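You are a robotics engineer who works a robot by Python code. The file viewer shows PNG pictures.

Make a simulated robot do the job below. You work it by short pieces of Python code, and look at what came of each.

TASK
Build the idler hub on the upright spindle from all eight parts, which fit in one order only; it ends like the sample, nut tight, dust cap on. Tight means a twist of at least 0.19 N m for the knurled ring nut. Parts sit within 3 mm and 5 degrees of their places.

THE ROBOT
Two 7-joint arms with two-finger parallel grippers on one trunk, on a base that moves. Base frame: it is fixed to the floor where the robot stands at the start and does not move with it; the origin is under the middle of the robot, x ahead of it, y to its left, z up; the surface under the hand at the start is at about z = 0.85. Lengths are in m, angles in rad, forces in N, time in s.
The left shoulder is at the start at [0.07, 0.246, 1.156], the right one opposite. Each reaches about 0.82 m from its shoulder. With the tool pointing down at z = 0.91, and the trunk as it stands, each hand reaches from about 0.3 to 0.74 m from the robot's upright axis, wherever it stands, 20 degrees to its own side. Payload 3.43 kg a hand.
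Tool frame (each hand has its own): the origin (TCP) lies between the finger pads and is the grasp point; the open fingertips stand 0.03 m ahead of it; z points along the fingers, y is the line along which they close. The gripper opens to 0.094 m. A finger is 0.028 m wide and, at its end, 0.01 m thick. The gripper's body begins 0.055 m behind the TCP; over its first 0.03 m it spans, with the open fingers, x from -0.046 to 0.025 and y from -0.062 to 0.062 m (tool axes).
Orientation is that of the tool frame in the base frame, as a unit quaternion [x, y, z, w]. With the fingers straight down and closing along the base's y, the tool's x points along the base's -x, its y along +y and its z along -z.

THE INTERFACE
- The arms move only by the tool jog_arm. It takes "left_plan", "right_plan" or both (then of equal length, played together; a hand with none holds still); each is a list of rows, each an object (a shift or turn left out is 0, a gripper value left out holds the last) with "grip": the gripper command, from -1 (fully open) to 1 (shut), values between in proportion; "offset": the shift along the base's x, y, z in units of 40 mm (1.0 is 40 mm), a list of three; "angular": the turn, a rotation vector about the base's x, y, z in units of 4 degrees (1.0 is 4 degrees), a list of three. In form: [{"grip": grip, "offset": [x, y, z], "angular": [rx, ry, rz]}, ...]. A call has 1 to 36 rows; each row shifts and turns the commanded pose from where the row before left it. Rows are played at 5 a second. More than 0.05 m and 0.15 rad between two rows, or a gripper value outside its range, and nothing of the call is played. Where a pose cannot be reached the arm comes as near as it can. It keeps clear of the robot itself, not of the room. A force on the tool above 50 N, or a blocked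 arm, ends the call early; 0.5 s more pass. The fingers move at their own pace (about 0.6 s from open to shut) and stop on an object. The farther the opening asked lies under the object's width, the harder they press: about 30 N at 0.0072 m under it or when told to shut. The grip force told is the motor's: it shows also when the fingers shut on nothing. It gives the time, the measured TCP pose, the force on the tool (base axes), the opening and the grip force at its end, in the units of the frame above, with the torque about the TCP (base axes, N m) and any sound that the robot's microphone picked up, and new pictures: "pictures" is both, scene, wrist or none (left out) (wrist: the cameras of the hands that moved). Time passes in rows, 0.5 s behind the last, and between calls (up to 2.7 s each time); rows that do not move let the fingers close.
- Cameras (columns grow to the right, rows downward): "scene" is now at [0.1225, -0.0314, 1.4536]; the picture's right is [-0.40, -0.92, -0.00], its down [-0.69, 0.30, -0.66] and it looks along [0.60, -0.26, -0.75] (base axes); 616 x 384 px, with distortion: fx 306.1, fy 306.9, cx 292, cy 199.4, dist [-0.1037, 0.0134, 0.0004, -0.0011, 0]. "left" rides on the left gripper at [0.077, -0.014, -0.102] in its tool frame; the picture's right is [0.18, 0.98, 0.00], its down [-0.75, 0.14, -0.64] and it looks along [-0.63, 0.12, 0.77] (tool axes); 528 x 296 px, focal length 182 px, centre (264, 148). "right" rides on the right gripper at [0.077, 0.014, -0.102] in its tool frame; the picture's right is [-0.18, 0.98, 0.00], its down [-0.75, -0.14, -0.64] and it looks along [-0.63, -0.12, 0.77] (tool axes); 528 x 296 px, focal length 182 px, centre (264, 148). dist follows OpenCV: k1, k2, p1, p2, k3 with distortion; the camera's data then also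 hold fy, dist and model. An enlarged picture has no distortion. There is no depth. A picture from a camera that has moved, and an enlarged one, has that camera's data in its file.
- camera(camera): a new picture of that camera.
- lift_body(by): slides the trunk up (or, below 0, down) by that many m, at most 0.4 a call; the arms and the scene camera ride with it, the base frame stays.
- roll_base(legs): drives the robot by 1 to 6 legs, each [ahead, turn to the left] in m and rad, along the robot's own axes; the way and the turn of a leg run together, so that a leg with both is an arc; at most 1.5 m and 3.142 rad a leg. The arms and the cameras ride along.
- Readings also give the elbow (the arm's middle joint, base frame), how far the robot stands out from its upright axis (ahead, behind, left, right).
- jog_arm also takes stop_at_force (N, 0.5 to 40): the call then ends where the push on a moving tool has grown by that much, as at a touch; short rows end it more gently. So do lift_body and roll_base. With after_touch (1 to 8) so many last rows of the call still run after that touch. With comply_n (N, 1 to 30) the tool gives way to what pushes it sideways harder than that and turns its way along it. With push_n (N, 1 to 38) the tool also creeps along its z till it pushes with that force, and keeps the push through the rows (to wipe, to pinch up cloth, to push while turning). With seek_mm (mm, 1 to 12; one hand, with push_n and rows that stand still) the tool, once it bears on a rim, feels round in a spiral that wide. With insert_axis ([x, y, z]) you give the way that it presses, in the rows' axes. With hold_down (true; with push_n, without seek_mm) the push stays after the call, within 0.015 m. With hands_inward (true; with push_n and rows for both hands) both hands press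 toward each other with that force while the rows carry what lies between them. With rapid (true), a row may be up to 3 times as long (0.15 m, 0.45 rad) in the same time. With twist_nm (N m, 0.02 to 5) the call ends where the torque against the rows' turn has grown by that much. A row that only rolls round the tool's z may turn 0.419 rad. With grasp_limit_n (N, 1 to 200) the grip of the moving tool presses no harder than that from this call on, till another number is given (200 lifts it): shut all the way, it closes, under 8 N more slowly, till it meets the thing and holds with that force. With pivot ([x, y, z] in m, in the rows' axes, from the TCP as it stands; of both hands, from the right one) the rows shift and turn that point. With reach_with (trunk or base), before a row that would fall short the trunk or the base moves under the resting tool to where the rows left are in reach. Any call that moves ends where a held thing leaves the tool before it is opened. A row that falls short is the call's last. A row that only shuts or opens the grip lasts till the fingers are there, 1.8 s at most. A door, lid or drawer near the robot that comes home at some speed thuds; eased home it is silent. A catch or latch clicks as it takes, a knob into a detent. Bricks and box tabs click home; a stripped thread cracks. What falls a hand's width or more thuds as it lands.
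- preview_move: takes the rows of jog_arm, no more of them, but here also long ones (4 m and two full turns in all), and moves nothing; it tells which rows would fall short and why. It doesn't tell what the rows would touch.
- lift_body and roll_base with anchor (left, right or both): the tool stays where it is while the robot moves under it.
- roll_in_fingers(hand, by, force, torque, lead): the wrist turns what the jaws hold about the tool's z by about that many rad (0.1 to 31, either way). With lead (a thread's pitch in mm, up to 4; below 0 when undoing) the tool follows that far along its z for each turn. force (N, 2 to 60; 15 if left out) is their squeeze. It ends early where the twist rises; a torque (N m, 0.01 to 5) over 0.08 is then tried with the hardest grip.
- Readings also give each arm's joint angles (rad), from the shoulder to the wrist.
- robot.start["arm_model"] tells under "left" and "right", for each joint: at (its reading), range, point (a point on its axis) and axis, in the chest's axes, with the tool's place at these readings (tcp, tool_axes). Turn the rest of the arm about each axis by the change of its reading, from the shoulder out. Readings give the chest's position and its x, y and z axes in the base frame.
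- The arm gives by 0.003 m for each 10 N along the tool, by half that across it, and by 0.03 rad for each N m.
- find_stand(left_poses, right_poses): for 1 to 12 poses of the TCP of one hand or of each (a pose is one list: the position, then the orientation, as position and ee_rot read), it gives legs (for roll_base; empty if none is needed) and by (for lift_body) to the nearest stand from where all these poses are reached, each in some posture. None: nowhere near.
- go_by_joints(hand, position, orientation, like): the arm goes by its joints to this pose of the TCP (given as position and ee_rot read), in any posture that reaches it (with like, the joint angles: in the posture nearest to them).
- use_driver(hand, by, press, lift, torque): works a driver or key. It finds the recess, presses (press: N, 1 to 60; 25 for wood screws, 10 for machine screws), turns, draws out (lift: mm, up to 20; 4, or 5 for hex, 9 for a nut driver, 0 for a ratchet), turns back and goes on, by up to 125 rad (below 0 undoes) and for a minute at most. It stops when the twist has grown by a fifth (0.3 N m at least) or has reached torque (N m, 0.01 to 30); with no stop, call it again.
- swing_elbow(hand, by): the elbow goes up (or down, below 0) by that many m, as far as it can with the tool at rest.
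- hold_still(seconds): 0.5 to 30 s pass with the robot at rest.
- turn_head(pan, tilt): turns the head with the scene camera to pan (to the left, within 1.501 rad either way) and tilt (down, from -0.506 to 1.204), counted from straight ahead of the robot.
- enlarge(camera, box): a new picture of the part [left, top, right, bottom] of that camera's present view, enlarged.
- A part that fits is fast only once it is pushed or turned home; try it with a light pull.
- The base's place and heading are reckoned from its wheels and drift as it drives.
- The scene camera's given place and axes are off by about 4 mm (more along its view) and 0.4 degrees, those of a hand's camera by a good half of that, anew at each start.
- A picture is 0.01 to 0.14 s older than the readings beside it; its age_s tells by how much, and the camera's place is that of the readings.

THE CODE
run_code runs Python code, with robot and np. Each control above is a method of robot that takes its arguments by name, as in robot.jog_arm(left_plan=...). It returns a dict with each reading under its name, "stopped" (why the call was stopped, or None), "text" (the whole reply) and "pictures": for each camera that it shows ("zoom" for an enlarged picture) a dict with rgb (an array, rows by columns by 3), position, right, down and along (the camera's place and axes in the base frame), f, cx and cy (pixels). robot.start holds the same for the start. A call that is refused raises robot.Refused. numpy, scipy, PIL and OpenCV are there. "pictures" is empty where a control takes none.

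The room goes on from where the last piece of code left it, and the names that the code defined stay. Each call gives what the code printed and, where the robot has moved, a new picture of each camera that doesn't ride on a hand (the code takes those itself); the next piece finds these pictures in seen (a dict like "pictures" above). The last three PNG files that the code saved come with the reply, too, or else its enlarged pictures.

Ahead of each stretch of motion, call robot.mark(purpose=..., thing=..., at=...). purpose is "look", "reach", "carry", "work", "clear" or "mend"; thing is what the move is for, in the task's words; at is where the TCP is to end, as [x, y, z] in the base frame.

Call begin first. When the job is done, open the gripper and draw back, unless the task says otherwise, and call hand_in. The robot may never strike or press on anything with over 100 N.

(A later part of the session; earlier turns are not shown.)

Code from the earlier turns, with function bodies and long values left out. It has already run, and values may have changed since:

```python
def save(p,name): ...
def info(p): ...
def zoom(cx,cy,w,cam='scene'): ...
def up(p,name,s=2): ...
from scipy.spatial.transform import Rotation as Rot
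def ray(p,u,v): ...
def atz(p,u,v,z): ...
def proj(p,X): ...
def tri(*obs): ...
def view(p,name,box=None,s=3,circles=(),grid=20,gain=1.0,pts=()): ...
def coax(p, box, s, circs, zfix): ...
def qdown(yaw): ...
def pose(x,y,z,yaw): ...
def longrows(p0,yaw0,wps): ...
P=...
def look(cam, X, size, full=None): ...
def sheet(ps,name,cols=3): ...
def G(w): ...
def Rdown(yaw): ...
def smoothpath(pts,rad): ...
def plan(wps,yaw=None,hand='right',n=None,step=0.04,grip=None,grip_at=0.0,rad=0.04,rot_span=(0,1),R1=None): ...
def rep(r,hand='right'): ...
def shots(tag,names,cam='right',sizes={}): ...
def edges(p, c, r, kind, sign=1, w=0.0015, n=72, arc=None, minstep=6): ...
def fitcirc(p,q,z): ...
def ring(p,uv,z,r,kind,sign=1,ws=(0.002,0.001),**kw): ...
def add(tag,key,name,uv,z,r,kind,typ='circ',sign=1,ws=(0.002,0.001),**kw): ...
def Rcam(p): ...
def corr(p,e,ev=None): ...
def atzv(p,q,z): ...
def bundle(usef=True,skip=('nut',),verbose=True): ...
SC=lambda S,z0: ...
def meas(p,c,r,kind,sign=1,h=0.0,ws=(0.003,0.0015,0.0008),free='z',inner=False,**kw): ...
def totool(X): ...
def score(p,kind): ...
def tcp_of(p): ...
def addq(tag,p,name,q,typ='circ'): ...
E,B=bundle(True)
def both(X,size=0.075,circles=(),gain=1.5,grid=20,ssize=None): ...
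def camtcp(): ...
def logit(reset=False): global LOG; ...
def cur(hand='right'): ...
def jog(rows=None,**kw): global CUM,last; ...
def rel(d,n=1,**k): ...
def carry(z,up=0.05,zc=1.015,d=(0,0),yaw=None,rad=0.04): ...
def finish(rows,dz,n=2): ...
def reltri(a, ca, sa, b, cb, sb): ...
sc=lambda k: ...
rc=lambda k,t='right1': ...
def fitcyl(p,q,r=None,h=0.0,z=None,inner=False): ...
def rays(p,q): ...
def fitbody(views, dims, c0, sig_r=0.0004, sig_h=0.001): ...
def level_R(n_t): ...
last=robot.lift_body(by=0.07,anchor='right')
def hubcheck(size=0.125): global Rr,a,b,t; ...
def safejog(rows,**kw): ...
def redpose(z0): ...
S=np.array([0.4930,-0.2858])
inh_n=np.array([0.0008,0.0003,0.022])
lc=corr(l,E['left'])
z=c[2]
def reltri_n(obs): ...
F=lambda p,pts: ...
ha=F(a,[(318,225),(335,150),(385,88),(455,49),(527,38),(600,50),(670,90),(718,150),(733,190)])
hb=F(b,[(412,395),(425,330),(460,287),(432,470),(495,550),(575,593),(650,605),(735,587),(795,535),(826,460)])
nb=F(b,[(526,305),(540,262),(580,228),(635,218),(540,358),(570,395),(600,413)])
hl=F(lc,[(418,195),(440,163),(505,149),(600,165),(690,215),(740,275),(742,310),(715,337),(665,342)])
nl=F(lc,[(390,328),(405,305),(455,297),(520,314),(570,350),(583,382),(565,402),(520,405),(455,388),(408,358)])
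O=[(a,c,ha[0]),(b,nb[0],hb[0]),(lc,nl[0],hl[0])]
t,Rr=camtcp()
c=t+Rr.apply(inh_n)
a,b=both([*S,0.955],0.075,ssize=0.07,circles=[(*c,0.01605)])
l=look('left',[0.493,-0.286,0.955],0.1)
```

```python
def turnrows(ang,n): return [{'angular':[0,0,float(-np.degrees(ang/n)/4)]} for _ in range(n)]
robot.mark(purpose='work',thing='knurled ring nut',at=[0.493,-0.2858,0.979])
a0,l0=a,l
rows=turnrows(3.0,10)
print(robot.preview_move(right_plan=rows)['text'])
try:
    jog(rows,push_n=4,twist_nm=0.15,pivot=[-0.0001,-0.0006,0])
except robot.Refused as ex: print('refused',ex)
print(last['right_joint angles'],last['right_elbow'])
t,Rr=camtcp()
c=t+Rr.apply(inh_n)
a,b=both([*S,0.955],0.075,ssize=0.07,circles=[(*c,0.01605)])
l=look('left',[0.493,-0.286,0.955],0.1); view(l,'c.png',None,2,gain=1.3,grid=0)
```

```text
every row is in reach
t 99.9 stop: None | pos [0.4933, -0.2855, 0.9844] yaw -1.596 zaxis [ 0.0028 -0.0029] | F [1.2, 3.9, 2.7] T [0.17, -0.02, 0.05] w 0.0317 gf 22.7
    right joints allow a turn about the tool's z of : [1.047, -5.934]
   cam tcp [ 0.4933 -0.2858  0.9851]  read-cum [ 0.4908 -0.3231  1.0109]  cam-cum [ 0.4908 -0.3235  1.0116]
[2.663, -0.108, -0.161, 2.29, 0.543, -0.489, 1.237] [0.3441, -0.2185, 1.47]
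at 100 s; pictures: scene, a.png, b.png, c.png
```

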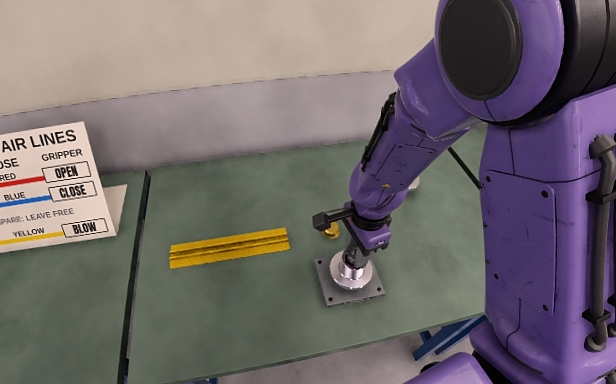

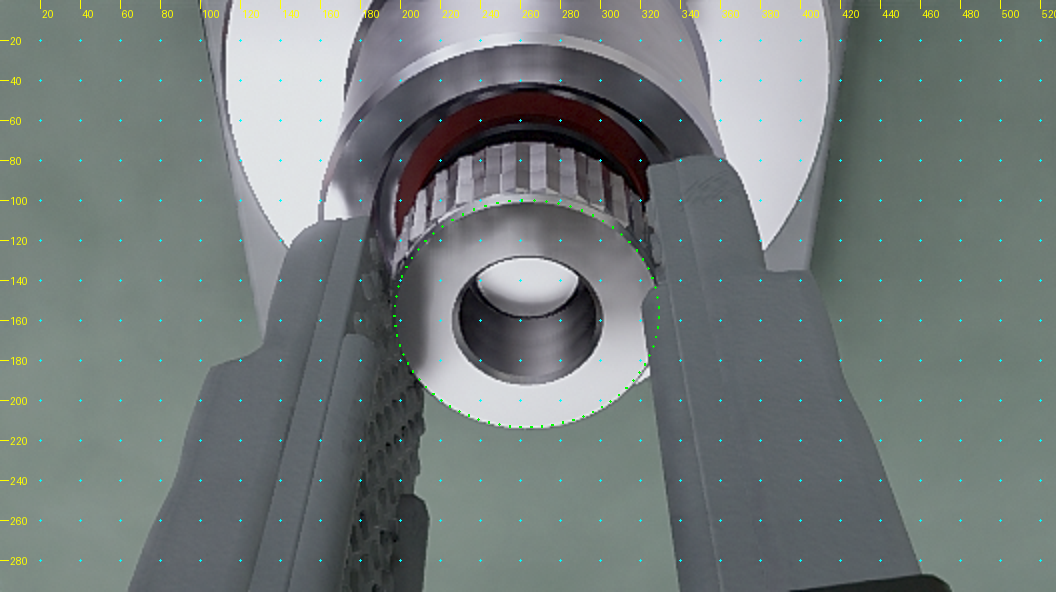

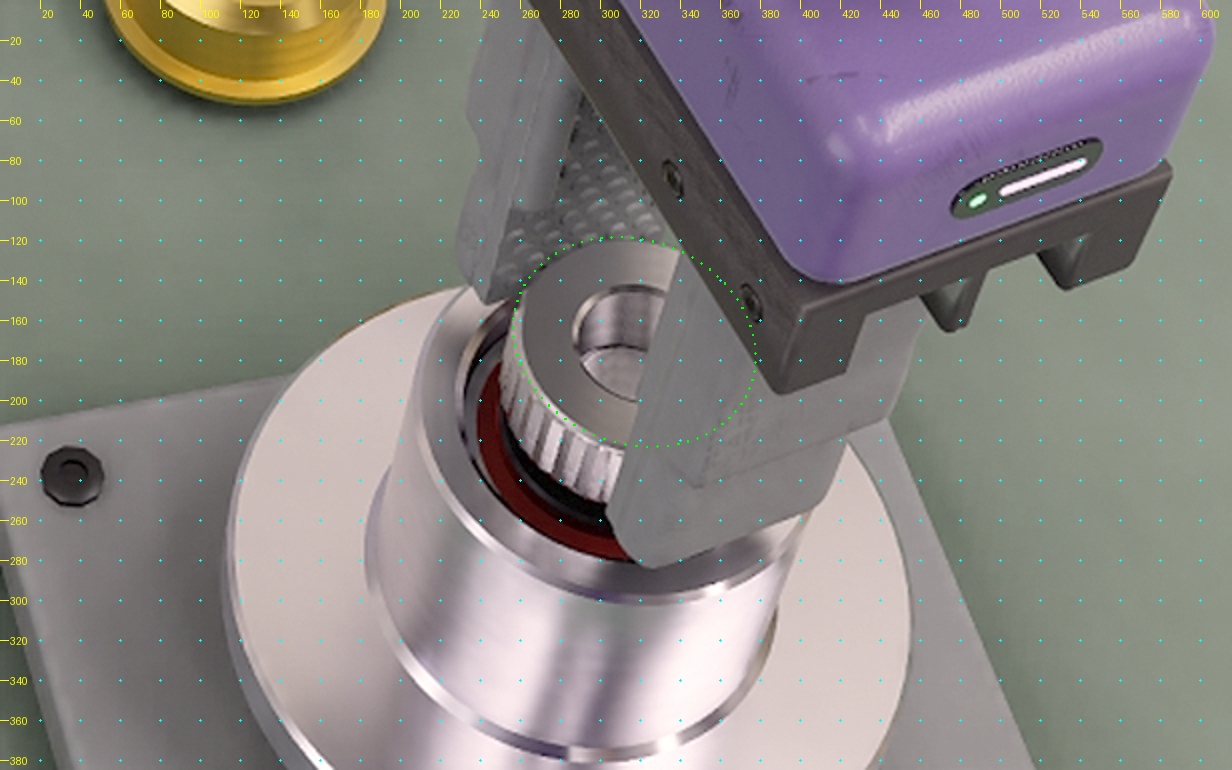

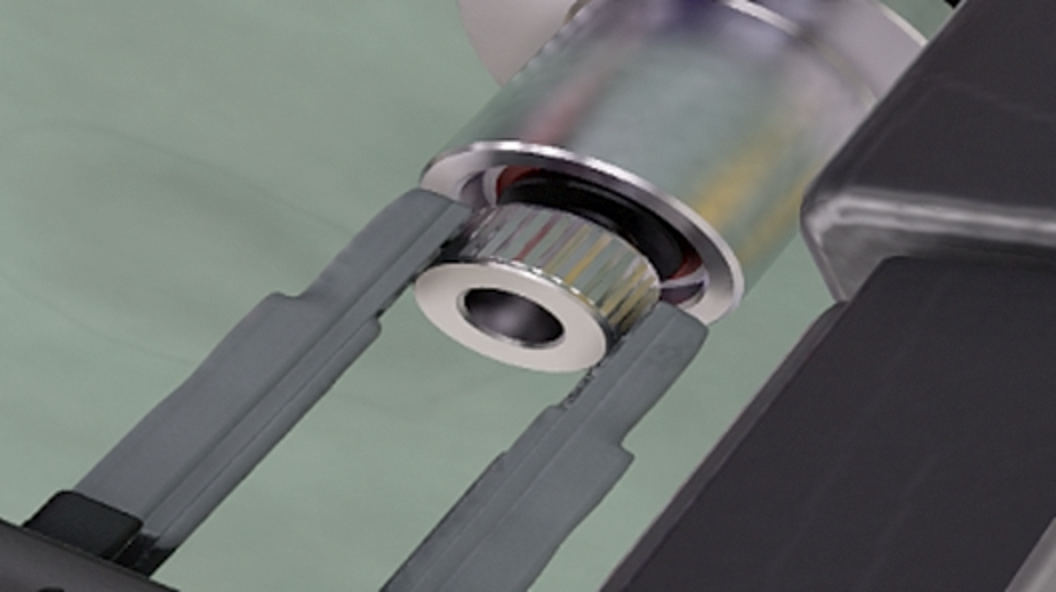

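```python
jog(rel([0.0002,0.0006,0.0004],1))
last=robot.roll_in_fingers(hand='right',by=31,force=15,torque=0.3,lead=1.5); print(last['text']); logit(True)
t,Rr=camtcp()
a,b=both([*S,0.955],0.075,ssize=0.07)
l=look('left',[0.493,-0.286,0.955],0.1); view(l,'c.png',None,2,gain=1.3,grid=0)
```

```text
t 100.1 stop: None | pos [0.4933, -0.2855, 0.9844] yaw -1.596 zaxis [ 0.0028 -0.0029] | F [1.0, 2.4, 2.8] T [0.13, -0.02, 0.02] w 0.0317 gf 22.8
    right joints allow a turn about the tool's z of : [1.047, -5.934]
   cam tcp [ 0.4933 -0.2858  0.9852]  read-cum [ 0.4906 -0.3237  1.0105]  cam-cum [ 0.4906 -0.3241  1.0113]
t: 159.8
left_position: [0.5607, 0.3301, 1.2189]
left_ee_rot: [0.435, 0.9, -0.001, -0.001]
left_ft_force: [1.2, -0.3, -0.3]
left_mean force: [-0.51, 0.05, 0.01]
left_torque: [0.0, 0.0, 0.01]
left_width: 0.094
left_finger_force: 0.1
left_joint angles: [2.862, 0.977, 0.534, 1.847, -0.342, -1.936, 0.253]
left_elbow: [0.2581, 0.4754, 1.3881]
right_position: [0.4938, -0.2827, 0.9785]
right_ee_rot: [0.758, 0.652, -0.005, 0.004]
right_ft_force: [0.0, 0.5, 0.9]
right_mean force: [-0.09, -0.18, 0.17]
right_torque: [-0.01, 0.02, 0.0]
right_width: 0.0498
right_finger_force: 0.0
right_joint angles: [2.658, 0.03, -0.105, 2.283, 0.145, -0.433, 1.689]
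right_elbow: [0.3444, -0.2623, 1.4673]
trunk travel left (down, up): [-0.807, 0.033]
robot x, y, heading: [0.1164, -0.0025, -0.003]
stands out: [0.502, 0.272, 0.557, 0.33]
chest position: [0.1151, -0.0011, 1.2268]
chest axes: [[1.0, -0.0023, -0.0001], [0.0023, 1.0, -0.0001], [0.0001, 0.0001, 1.0]]
head pan, tilt: [-0.407, 0.853]
fingers rolled: 22.009
strokes: 9
stopped: the twist at the wrist rose to the torque asked for
   cam tcp [ 0.4934 -0.2837  0.9793]  read-cum [ 0.4911 -0.3209  1.0046]  cam-cum [ 0.4907 -0.322   1.0054]
at 160 s; pictures: scene, a.png, b.png, c.png
```

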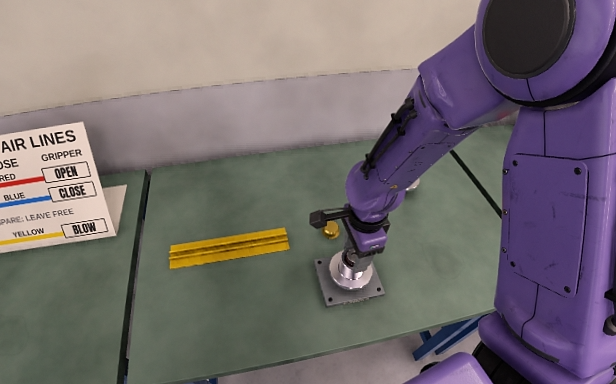

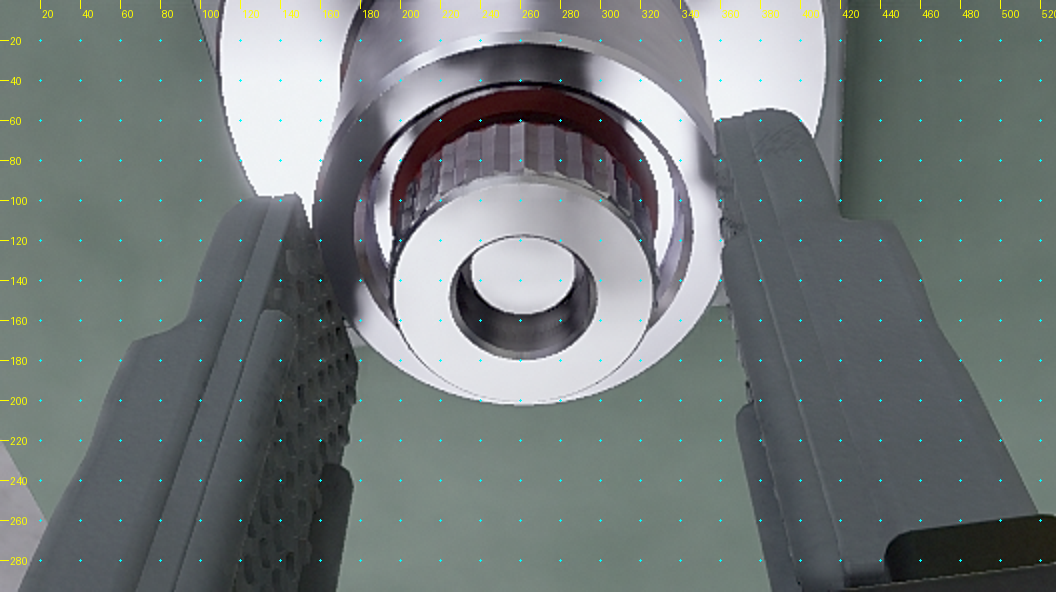

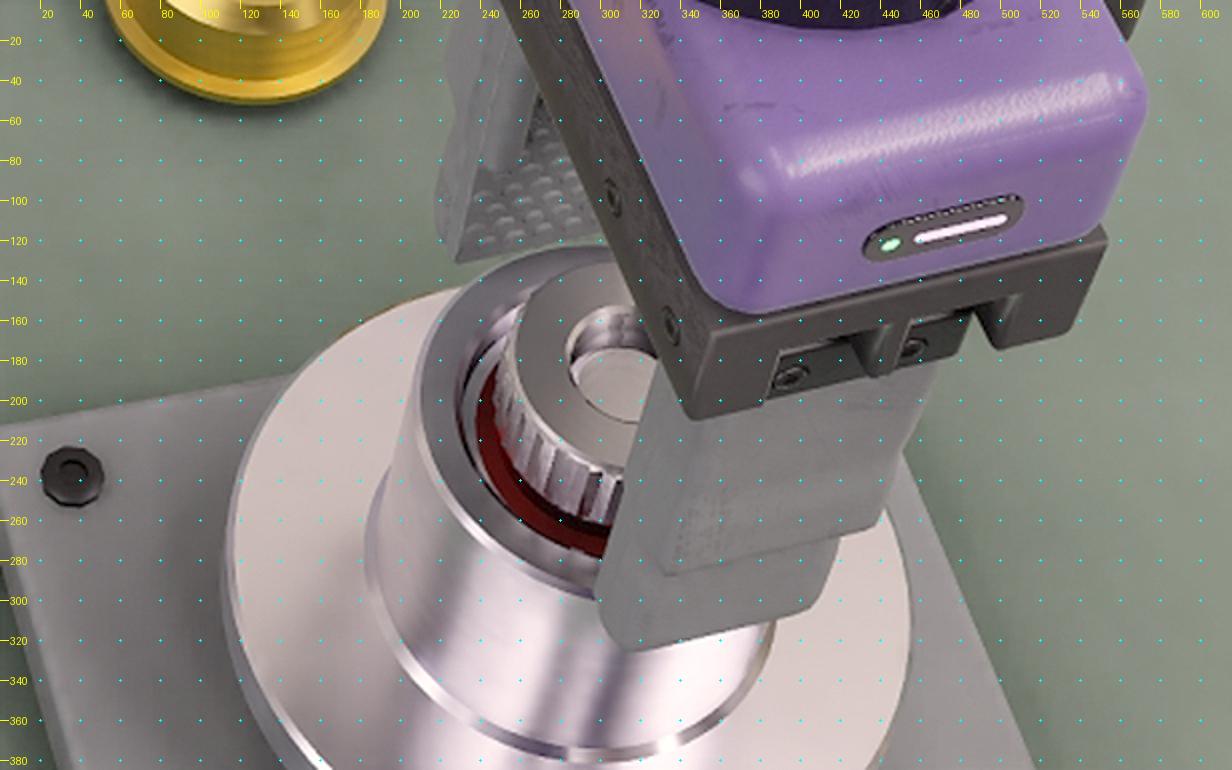

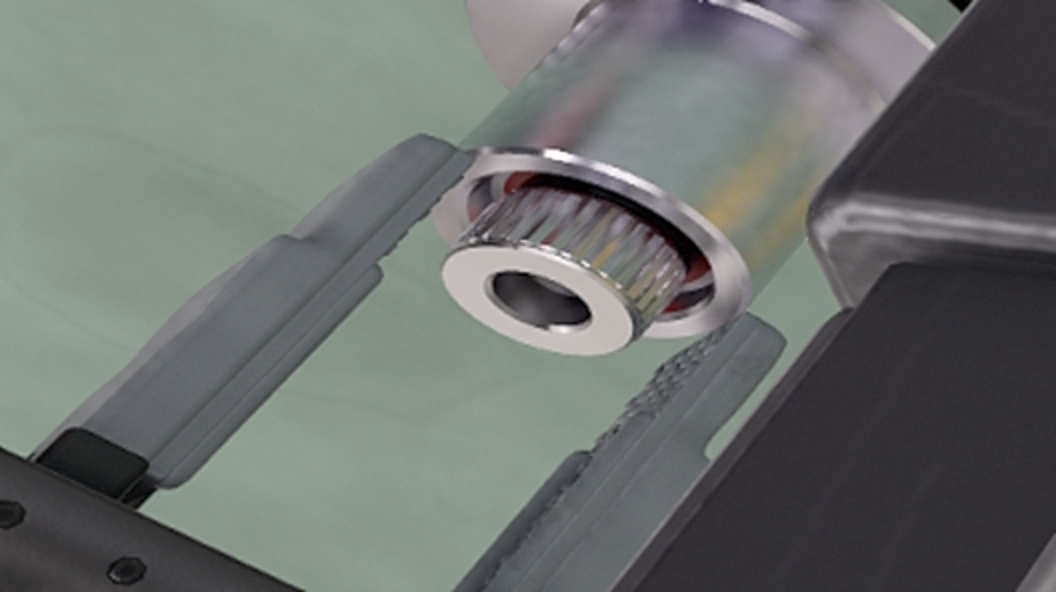

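```python
lc=corr(l,E['left']); z=0.957
na=F(a,[(394,298),(412,240),(460,198),(523,183),(585,198),(634,240),(653,298),(635,352),(585,390),(523,402),(460,389),(412,352)])
ha=F(a,[(313,225),(335,140),(385,78),(455,40),(523,31),(600,42),(670,85),(712,140),(690,320),(620,385),(523,406),(420,382),(355,325)])
nb=F(b,[(513,350),(525,305),(560,273),(600,262),(527,402),(565,446),(620,468)])
hb=F(b,[(412,395),(425,330),(460,287),(520,254),(432,470),(495,550),(575,593)])
nl=F(lc,[(442,275),(457,253),(505,245),(570,262),(620,298),(634,330),(616,351),(572,355),(505,337),(460,307)])
hl=F(lc,[(480,149),(520,147),(610,165),(700,215),(748,275),(748,308),(720,333),(675,339),(436,215),(445,240)])
print(na,ha,nb,hb,nl,hl,sep='\n')
O=[(a,na[0],ha[0]),(b,nb[0],hb[0]),(lc,nl[0],hl[0])]
print(reltri_n(O),reltri_n(O[:2]),reltri_n([O[0],O[2]]))
q=np.array([(394,298),(412,240),(460,198),(523,183),(585,198),(634,240),(653,298),(635,352),(585,390),(523,402),(460,389),(412,352)])/2
cn=fitcyl(a,q,r=0.01605)[0]; print(cn,Rr.inv().apply(cn-t))
a2=corr(look('right',[0.493,-0.275,0.948],0.04),E['right'])
view(a2,'a.png',None,2,gain=2.2,grid=0)
view(a2,'b.png',None,2,gain=2.2,grid=0,circles=[(cn[0],cn[1],cn[2]-0.017,0.0158),(cn[0],cn[1],cn[2]-0.017,0.01825)])
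l2=corr(look('left',[0.493,-0.286,0.948],0.03),E['left']); u0,v0=proj(l2,[0.493,-0.286,0.948])[0]
view(l2,'c.png',(int(u0-90),int(v0-70),int(u0+90),int(v0+70)),6,gain=2.0,grid=0)
```

```text
(array([ 0.49305804, -0.28582292,  0.957     ]), np.float64(0.016289650273674187), 0.10146717476942207)
(array([ 0.49606325, -0.27755401,  0.957     ]), np.float64(0.02550091774857447), 0.17820714403194576)
(array([ 0.49326828, -0.28599923,  0.957     ]), np.float64(0.016195738110974488), 0.0944642611139801)
(array([ 0.48710502, -0.28018418,  0.957     ]), np.float64(0.027525353144598717), 0.08874055225835745)
(array([ 0.49386957, -0.28447545,  0.957     ]), np.float64(0.016353928567359302), 0.10821176982146567)
(array([ 0.49448277, -0.25938183,  0.957     ]), np.float64(0.02698271968339678), 0.17469619870304381)
(array([  0.24,  -0.29, -14.58]), array([0.58])) (array([  0.21,  -0.41, -14.92]), array([0.52])) (array([  0.37,   0.54, -13.97]), array([0.]))
[ 0.49344717 -0.28468972  0.95882731] [-0.00074054  0.00021401  0.0204586 ]
at 160 s; pictures: a.png, b.png, c.png
```

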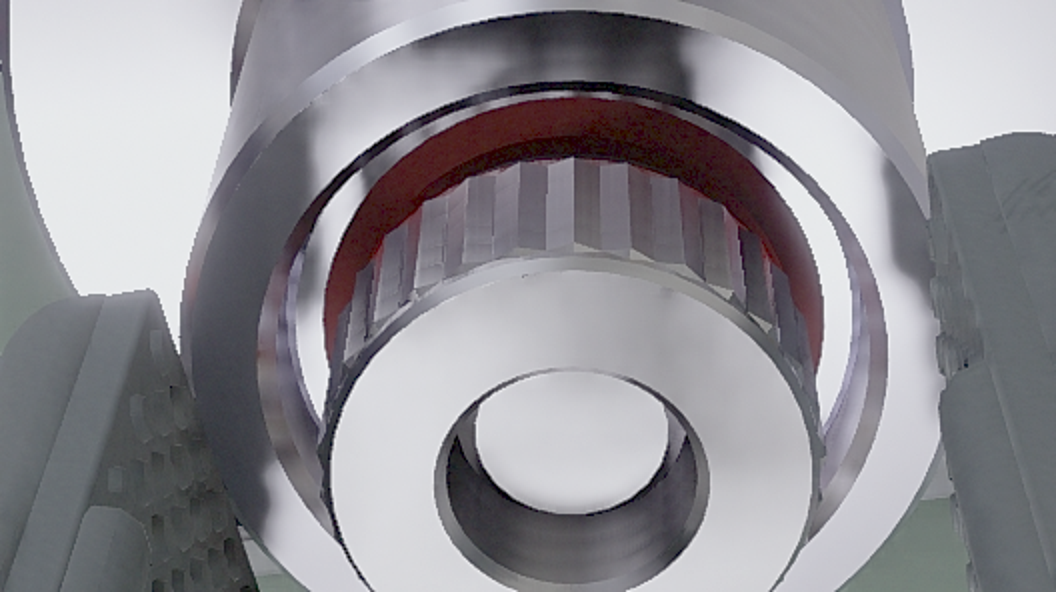

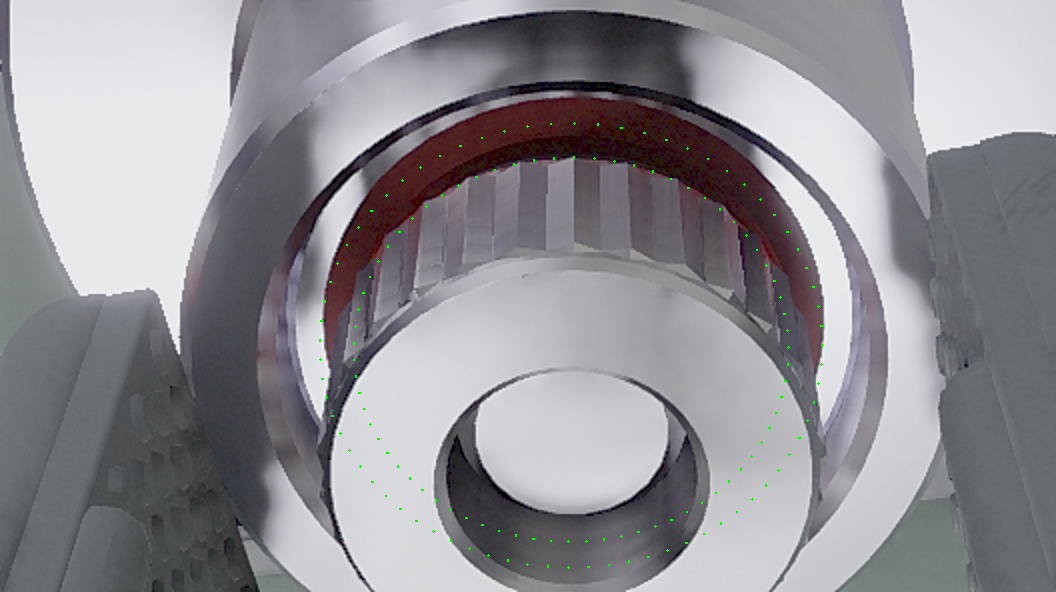

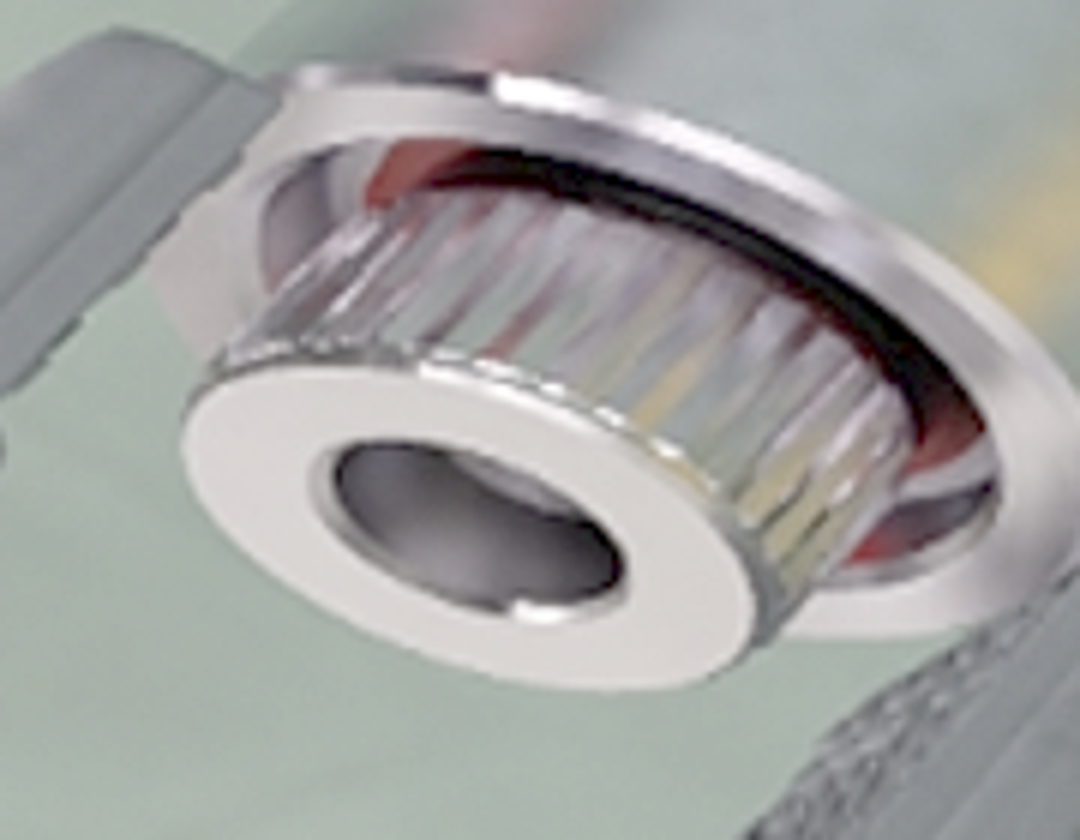

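```python
from scipy.optimize import brentq
def zat(p,uv,c,r):
    o,d=ray(p,*uv); A=d[:2]@d[:2]; Bq=2*d[:2]@(o[:2]-c[:2]); C=(o[:2]-c[:2])@(o[:2]-c[:2])-r*r
    s=(-Bq-np.sqrt(Bq*Bq-4*A*C))/(2*A); return round(((o+d*s)[2]-c[2])*1000,2)
for nm,y,r in [('top',271,.01605),('chamf',256,.0165),('knurl top',243,.017),('knurl bot',157,.017),('valley bot',163,.0165),('washer bot',137,.0159),('red',98,.01825),('hub in',83,.0223),('hub out',11,.0267)]:
    print(nm,zat(a2,(574/2,y/2),cn,r))
q=np.array([(183,440),(230,378),(370,364),(550,420),(700,510),(754,600),(715,668),(600,690),(400,640),(240,535)])/6+[int(u0-90),int(v0-70)]
cl=fitcyl(l2,q,z=cn[2]); print(cl)
for nm,xy,r in [('top',(550,420),.01605),('knurl top',(565,392),.017),('knurl bot',(690,243),.017),('dark end',(722,208),.0159)]:
    print(nm,zat(l2,np.array(xy)/6+[int(u0-90),int(v0-70)],cl[0],r))
a3=corr(look('right',[cn[0]+0.005,cn[1]+0.0155,0.944],0.02),E['right'])
u0_,v0_=proj(a3,[cn[0]+0.005,cn[1]+0.0155,0.944])[0]
view(a3,'a.png',None,2,gain=3,grid=20)
s3=corr(look('scene',[0.485,-0.277,0.946],0.03),E['scene']); view(s3,'b.png',(208,112,408,272),5,gain=2.5,grid=20)
```

```text
top -0.29
chamf -1.4
knurl top -2.16
knurl bot -14.5
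valley bot -14.66
washer bot -20.06
red -21.12
hub in -14.1
hub out -15.0
(array([ 0.49396911, -0.28096946,  0.95882731]), np.float64(0.01582278814126117), 0.05270228597737542)
top 0.5
knurl top -1.01
knurl bot -13.31
dark end -16.98
at 160 s; pictures: a.png, b.png
```

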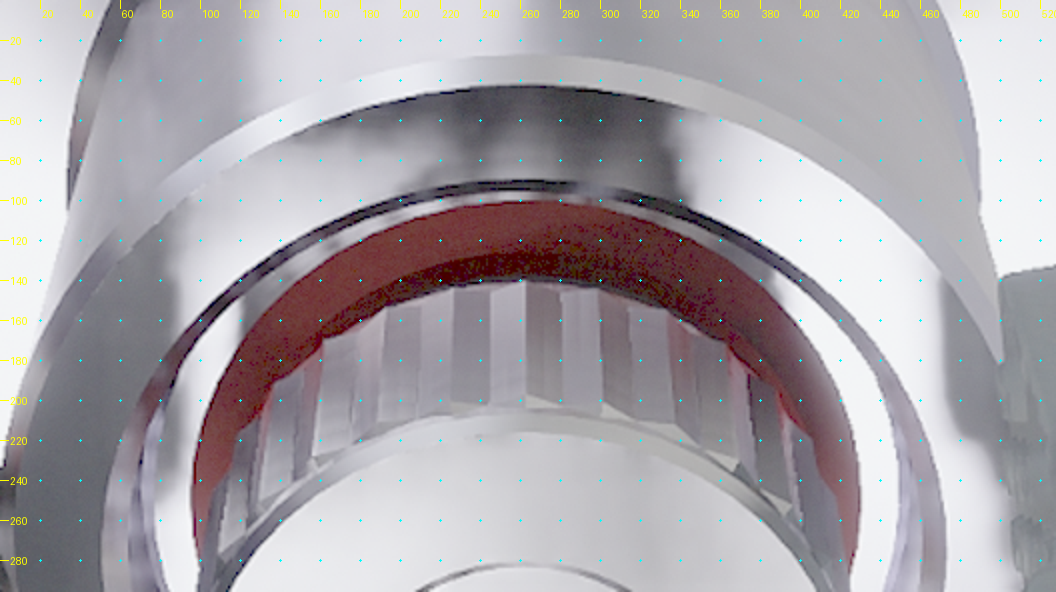

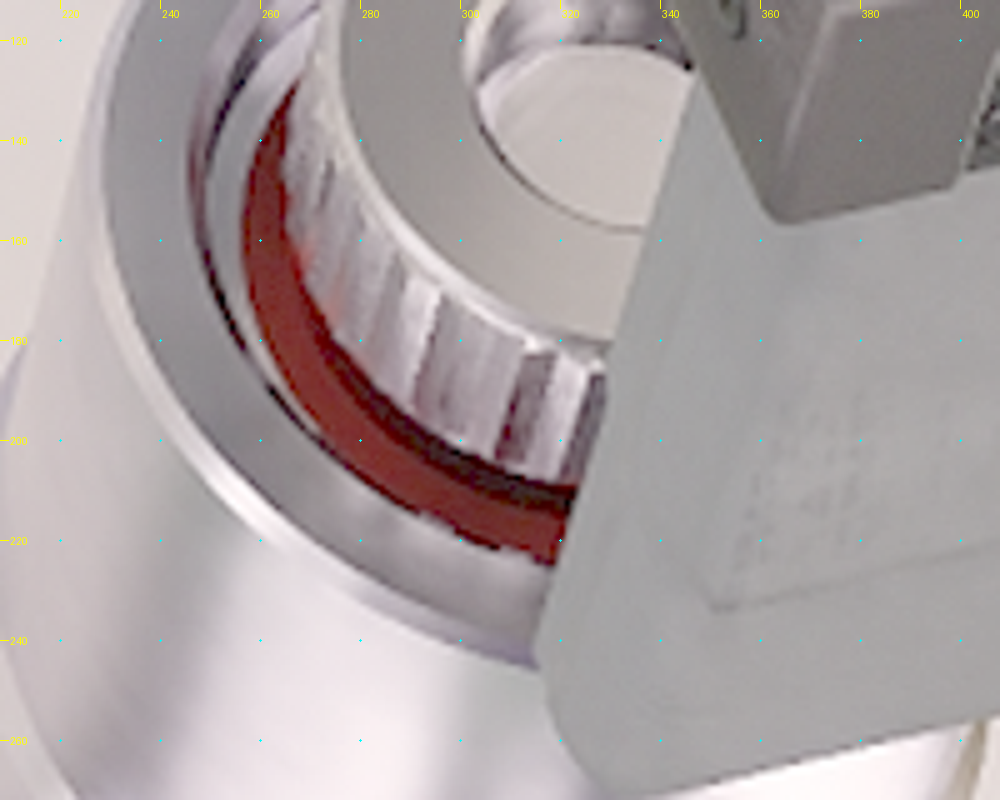

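```python
YAW=-1.72
p,_=cur(); P['cap']=np.array([0.6283,-0.3095,0.875]); T=P['cap']+[0,0,0.052]
robot.mark(purpose='reach',thing='dust cap',at=[float(T[0]),float(T[1]),0.889])
safejog(plan([[p[0],p[1],1.015],[T[0]-0.01,T[1],1.0],[T[0],T[1],0.96],T],YAW,rad=0.03,grip=G(0.064),grip_at=0.2))
print(last['right_joint angles'],last['right_elbow'])
a,b=both(P['cap']-[0,0,0.008],0.07)
t,Rr=camtcp()
s=corr(look('scene',[0.493,-0.286,0.94],0.07),E['scene']); view(s,'c.png',None,2,gain=1.3,grid=0)
```

```text
t 162.0 stop: None | pos [0.6267, -0.3092, 0.9269] yaw -1.718 zaxis [-0.0017 -0.0041] | F [0.1, 1.0, -0.5] T [0.0, -0.02, 0.0] w 0.0637 gf 0.1
    right joints allow a turn about the tool's z of : [1.745, -5.76]
   cam tcp [ 0.6267 -0.3104  0.9273]  read-cum [ 0.4893 -0.3211  1.0048]  cam-cum [ 0.4893 -0.3223  1.0052]
[2.253, 0.105, -0.091, 1.689, 0.173, -0.649, 1.74] [0.4276, -0.2761, 1.3868]
at 162 s; pictures: scene, a.png, b.png, c.png
```

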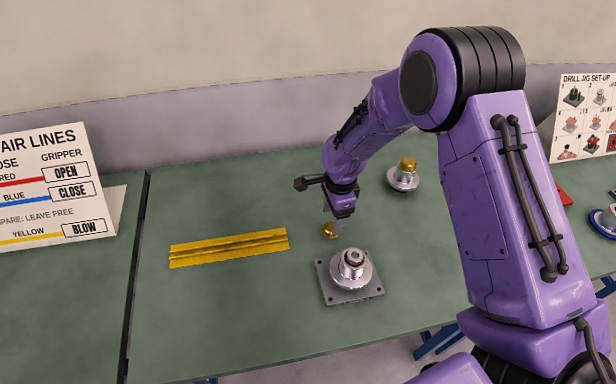

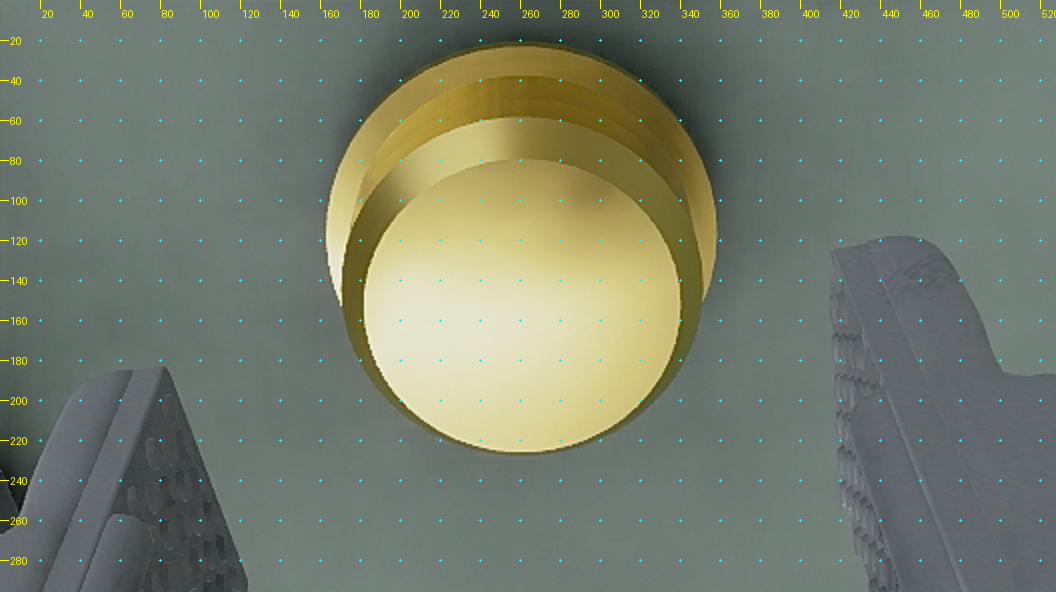

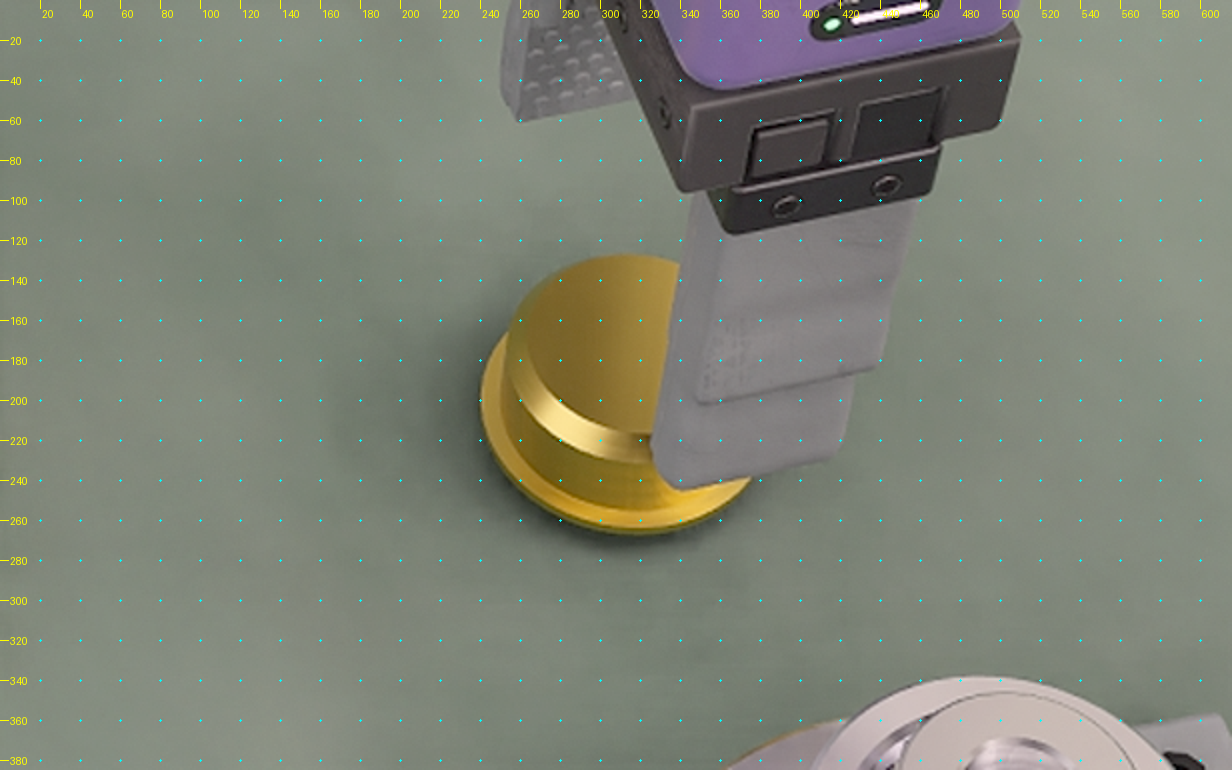

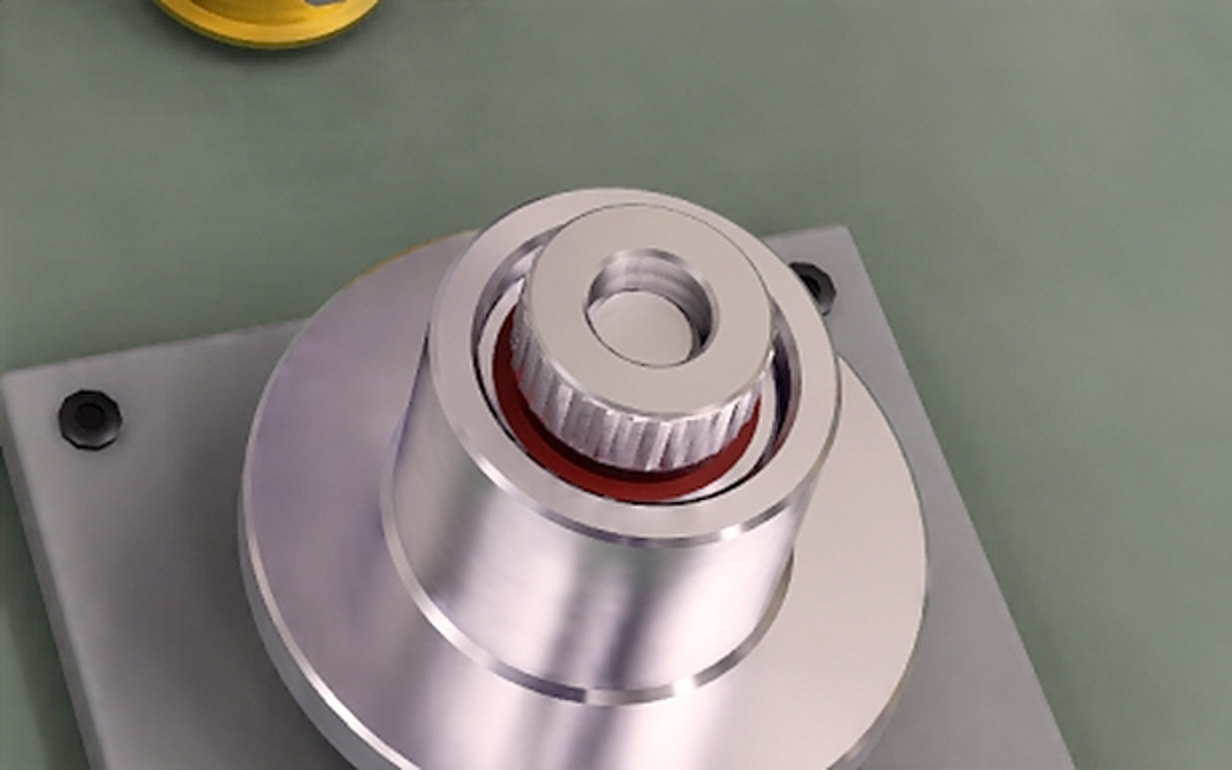

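```python
ptop=[(363,305),(385,230),(445,175),(522,158),(600,176),(658,228),(681,305),(660,378),(600,433),(522,452),(445,433),(385,380)]
c=fitcyl(a,np.array(ptop)/2,r=0.018); print(c,c[0]-t)
_=coax(a,(0,0),2,{'top':ptop,'ch':[(341,290),(365,205),(430,140),(522,116),(612,140),(678,205),(704,290)],
'base':[(400,130),(450,90),(522,75),(595,91),(645,130)],'fl':[(326,235),(350,145),(420,73),(522,46),(622,73),(692,143),(718,235)]},c[0][2])
```

```text
(array([ 0.62879601, -0.30794273,  0.87594509]), 0.018, 0.019407848137147955) [ 0.00211698  0.00247057 -0.05133417]
axis [ 0.6288 -0.3079] rms 0.09
   top dia 36.0 z 0.8759
   ch dia 41.6 z 0.8721
   base dia 39.5 z 0.8548
   fl dia 47.8 z 0.8584
at 162 s; pictures: none, as the robot has not moved
```

```python
p,_=cur()
safejog(plan([p+[0.0017,0.0026,-0.013],p+[0.0017,0.0026,-0.0368]],YAW,step=0.02,rad=0.008,grip=G(0.056))+[{},{'grip':1}],grasp_limit_n=30)
t,Rr=camtcp()
a,b=both(t+Rr.apply([0,0,0.022]),0.07)
c,r,m=meas(a,t+Rr.apply([0,0.0005,0.014]),0.018,'bright',ws=(0.0015,0.0008)); inh=Rr.inv().apply(c-t); print(c,m,'in hand',inh)
view(a,'a.png',None,2,gain=1.5,circles=[(*c,0.018),(*(c-[0,0,0.0176]),0.0239)])
```

```text
t 163.8 stop: None | pos [0.6299, -0.3088, 0.8897] yaw -1.719 zaxis [0.0048 0.0067] | F [0.9, 0.0, 0.3] T [0.01, 0.0, 0.0] w 0.0409 gf 30.0
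    left_mean force : [-0.26, 0.19, -0.18]
    right_mean force : [0.1, -0.03, 0.05]
    right joints allow a turn about the tool's z of : [1.745, -5.76]
   cam tcp [ 0.6282 -0.3093  0.8903]  read-cum [ 0.4908 -0.3233  1.0044]  cam-cum [ 0.4892 -0.3238  1.005 ]
[ 0.62878936 -0.30914128  0.87605893] 0.042565817962913276 in hand [0.00020194 0.0004861  0.0142438 ]
at 164 s; pictures: scene, b.png, a.png
```

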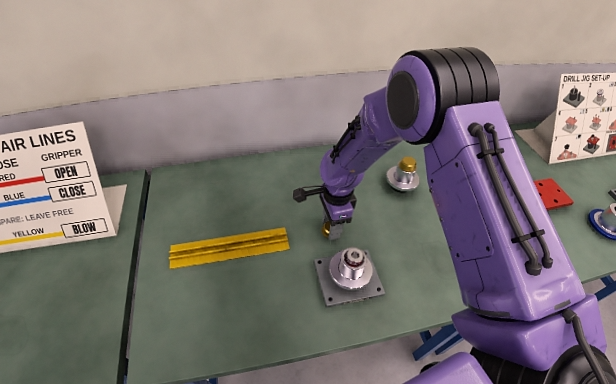

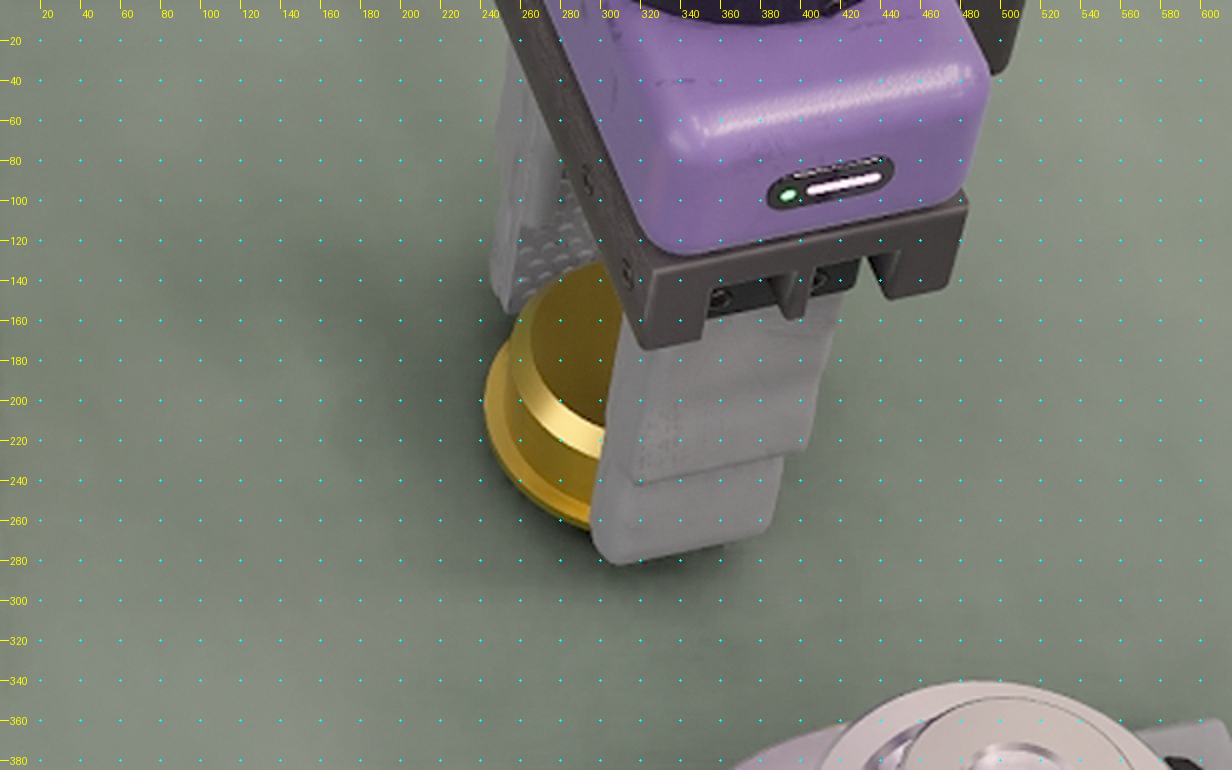

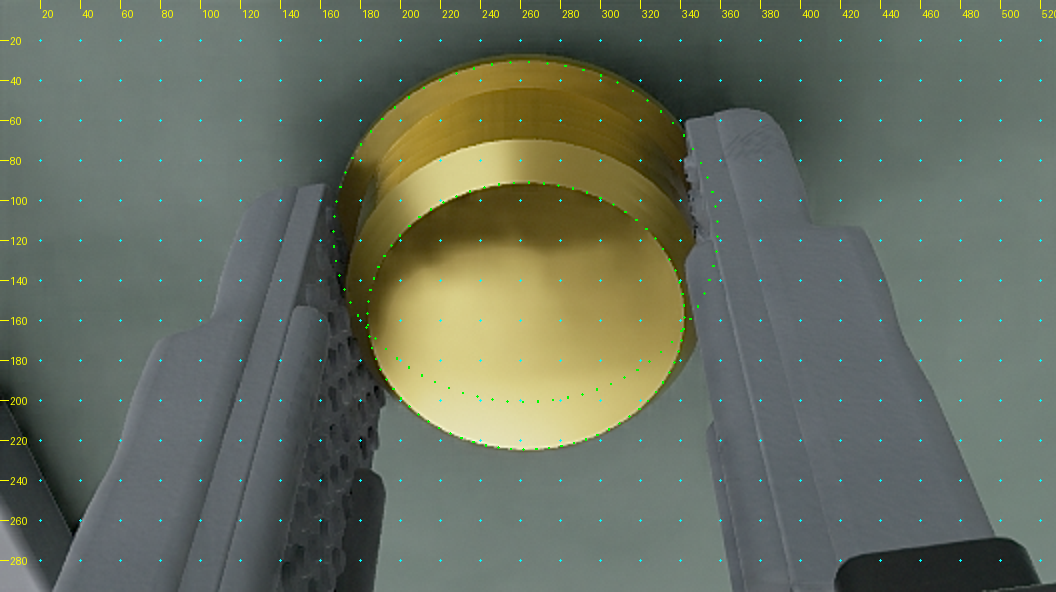

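```python
inh_c=inh.copy(); S=np.array([0.4932,-0.2856])
p,Rn=cur(); Rh=Rot.from_rotvec((Rdown(YAW)*Rn.inv()).as_rotvec()*0.4)*Rn
rows=finish(plan([p+[0,0,0.10],[S[0]+0.06,S[1]-0.01,1.03],[*S,1.028],[*S,1.009]],R1=Rh,rad=0.04),0.008)
robot.mark(purpose='carry',thing='dust cap',at=[float(S[0]),float(S[1]),0.98])
safejog(rows)
print(last['right_joint angles'],last['right_elbow'])
t,Rr=camtcp()
c=t+Rr.apply(inh_c)
a,b=both([*S,0.96],0.085,ssize=0.08,circles=[(*c,0.018),(*(c-[0,0,0.0176]),0.0239)])
l=look('left',[0.493,-0.286,0.962],0.1); view(l,'c.png',None,2,gain=1.3,grid=0)
```

```text
t 166.4 stop: None | pos [0.4923, -0.2856, 1.0012] yaw -1.718 zaxis [0.0048 0.0067] | F [-0.9, 0.0, -0.3] T [-0.01, -0.04, 0.03] w 0.0409 gf 30.3
    right joints allow a turn about the tool's z of : [1.745, -6.109]
   cam tcp [ 0.4937 -0.2873  1.0003]  read-cum [ 0.4892 -0.3225  1.005 ]  cam-cum [ 0.4906 -0.3241  1.0041]
[2.738, 0.045, -0.119, 2.299, 0.159, -0.504, 1.689] [0.3245, -0.2654, 1.482]
at 166 s; pictures: scene, a.png, b.png, c.png
```

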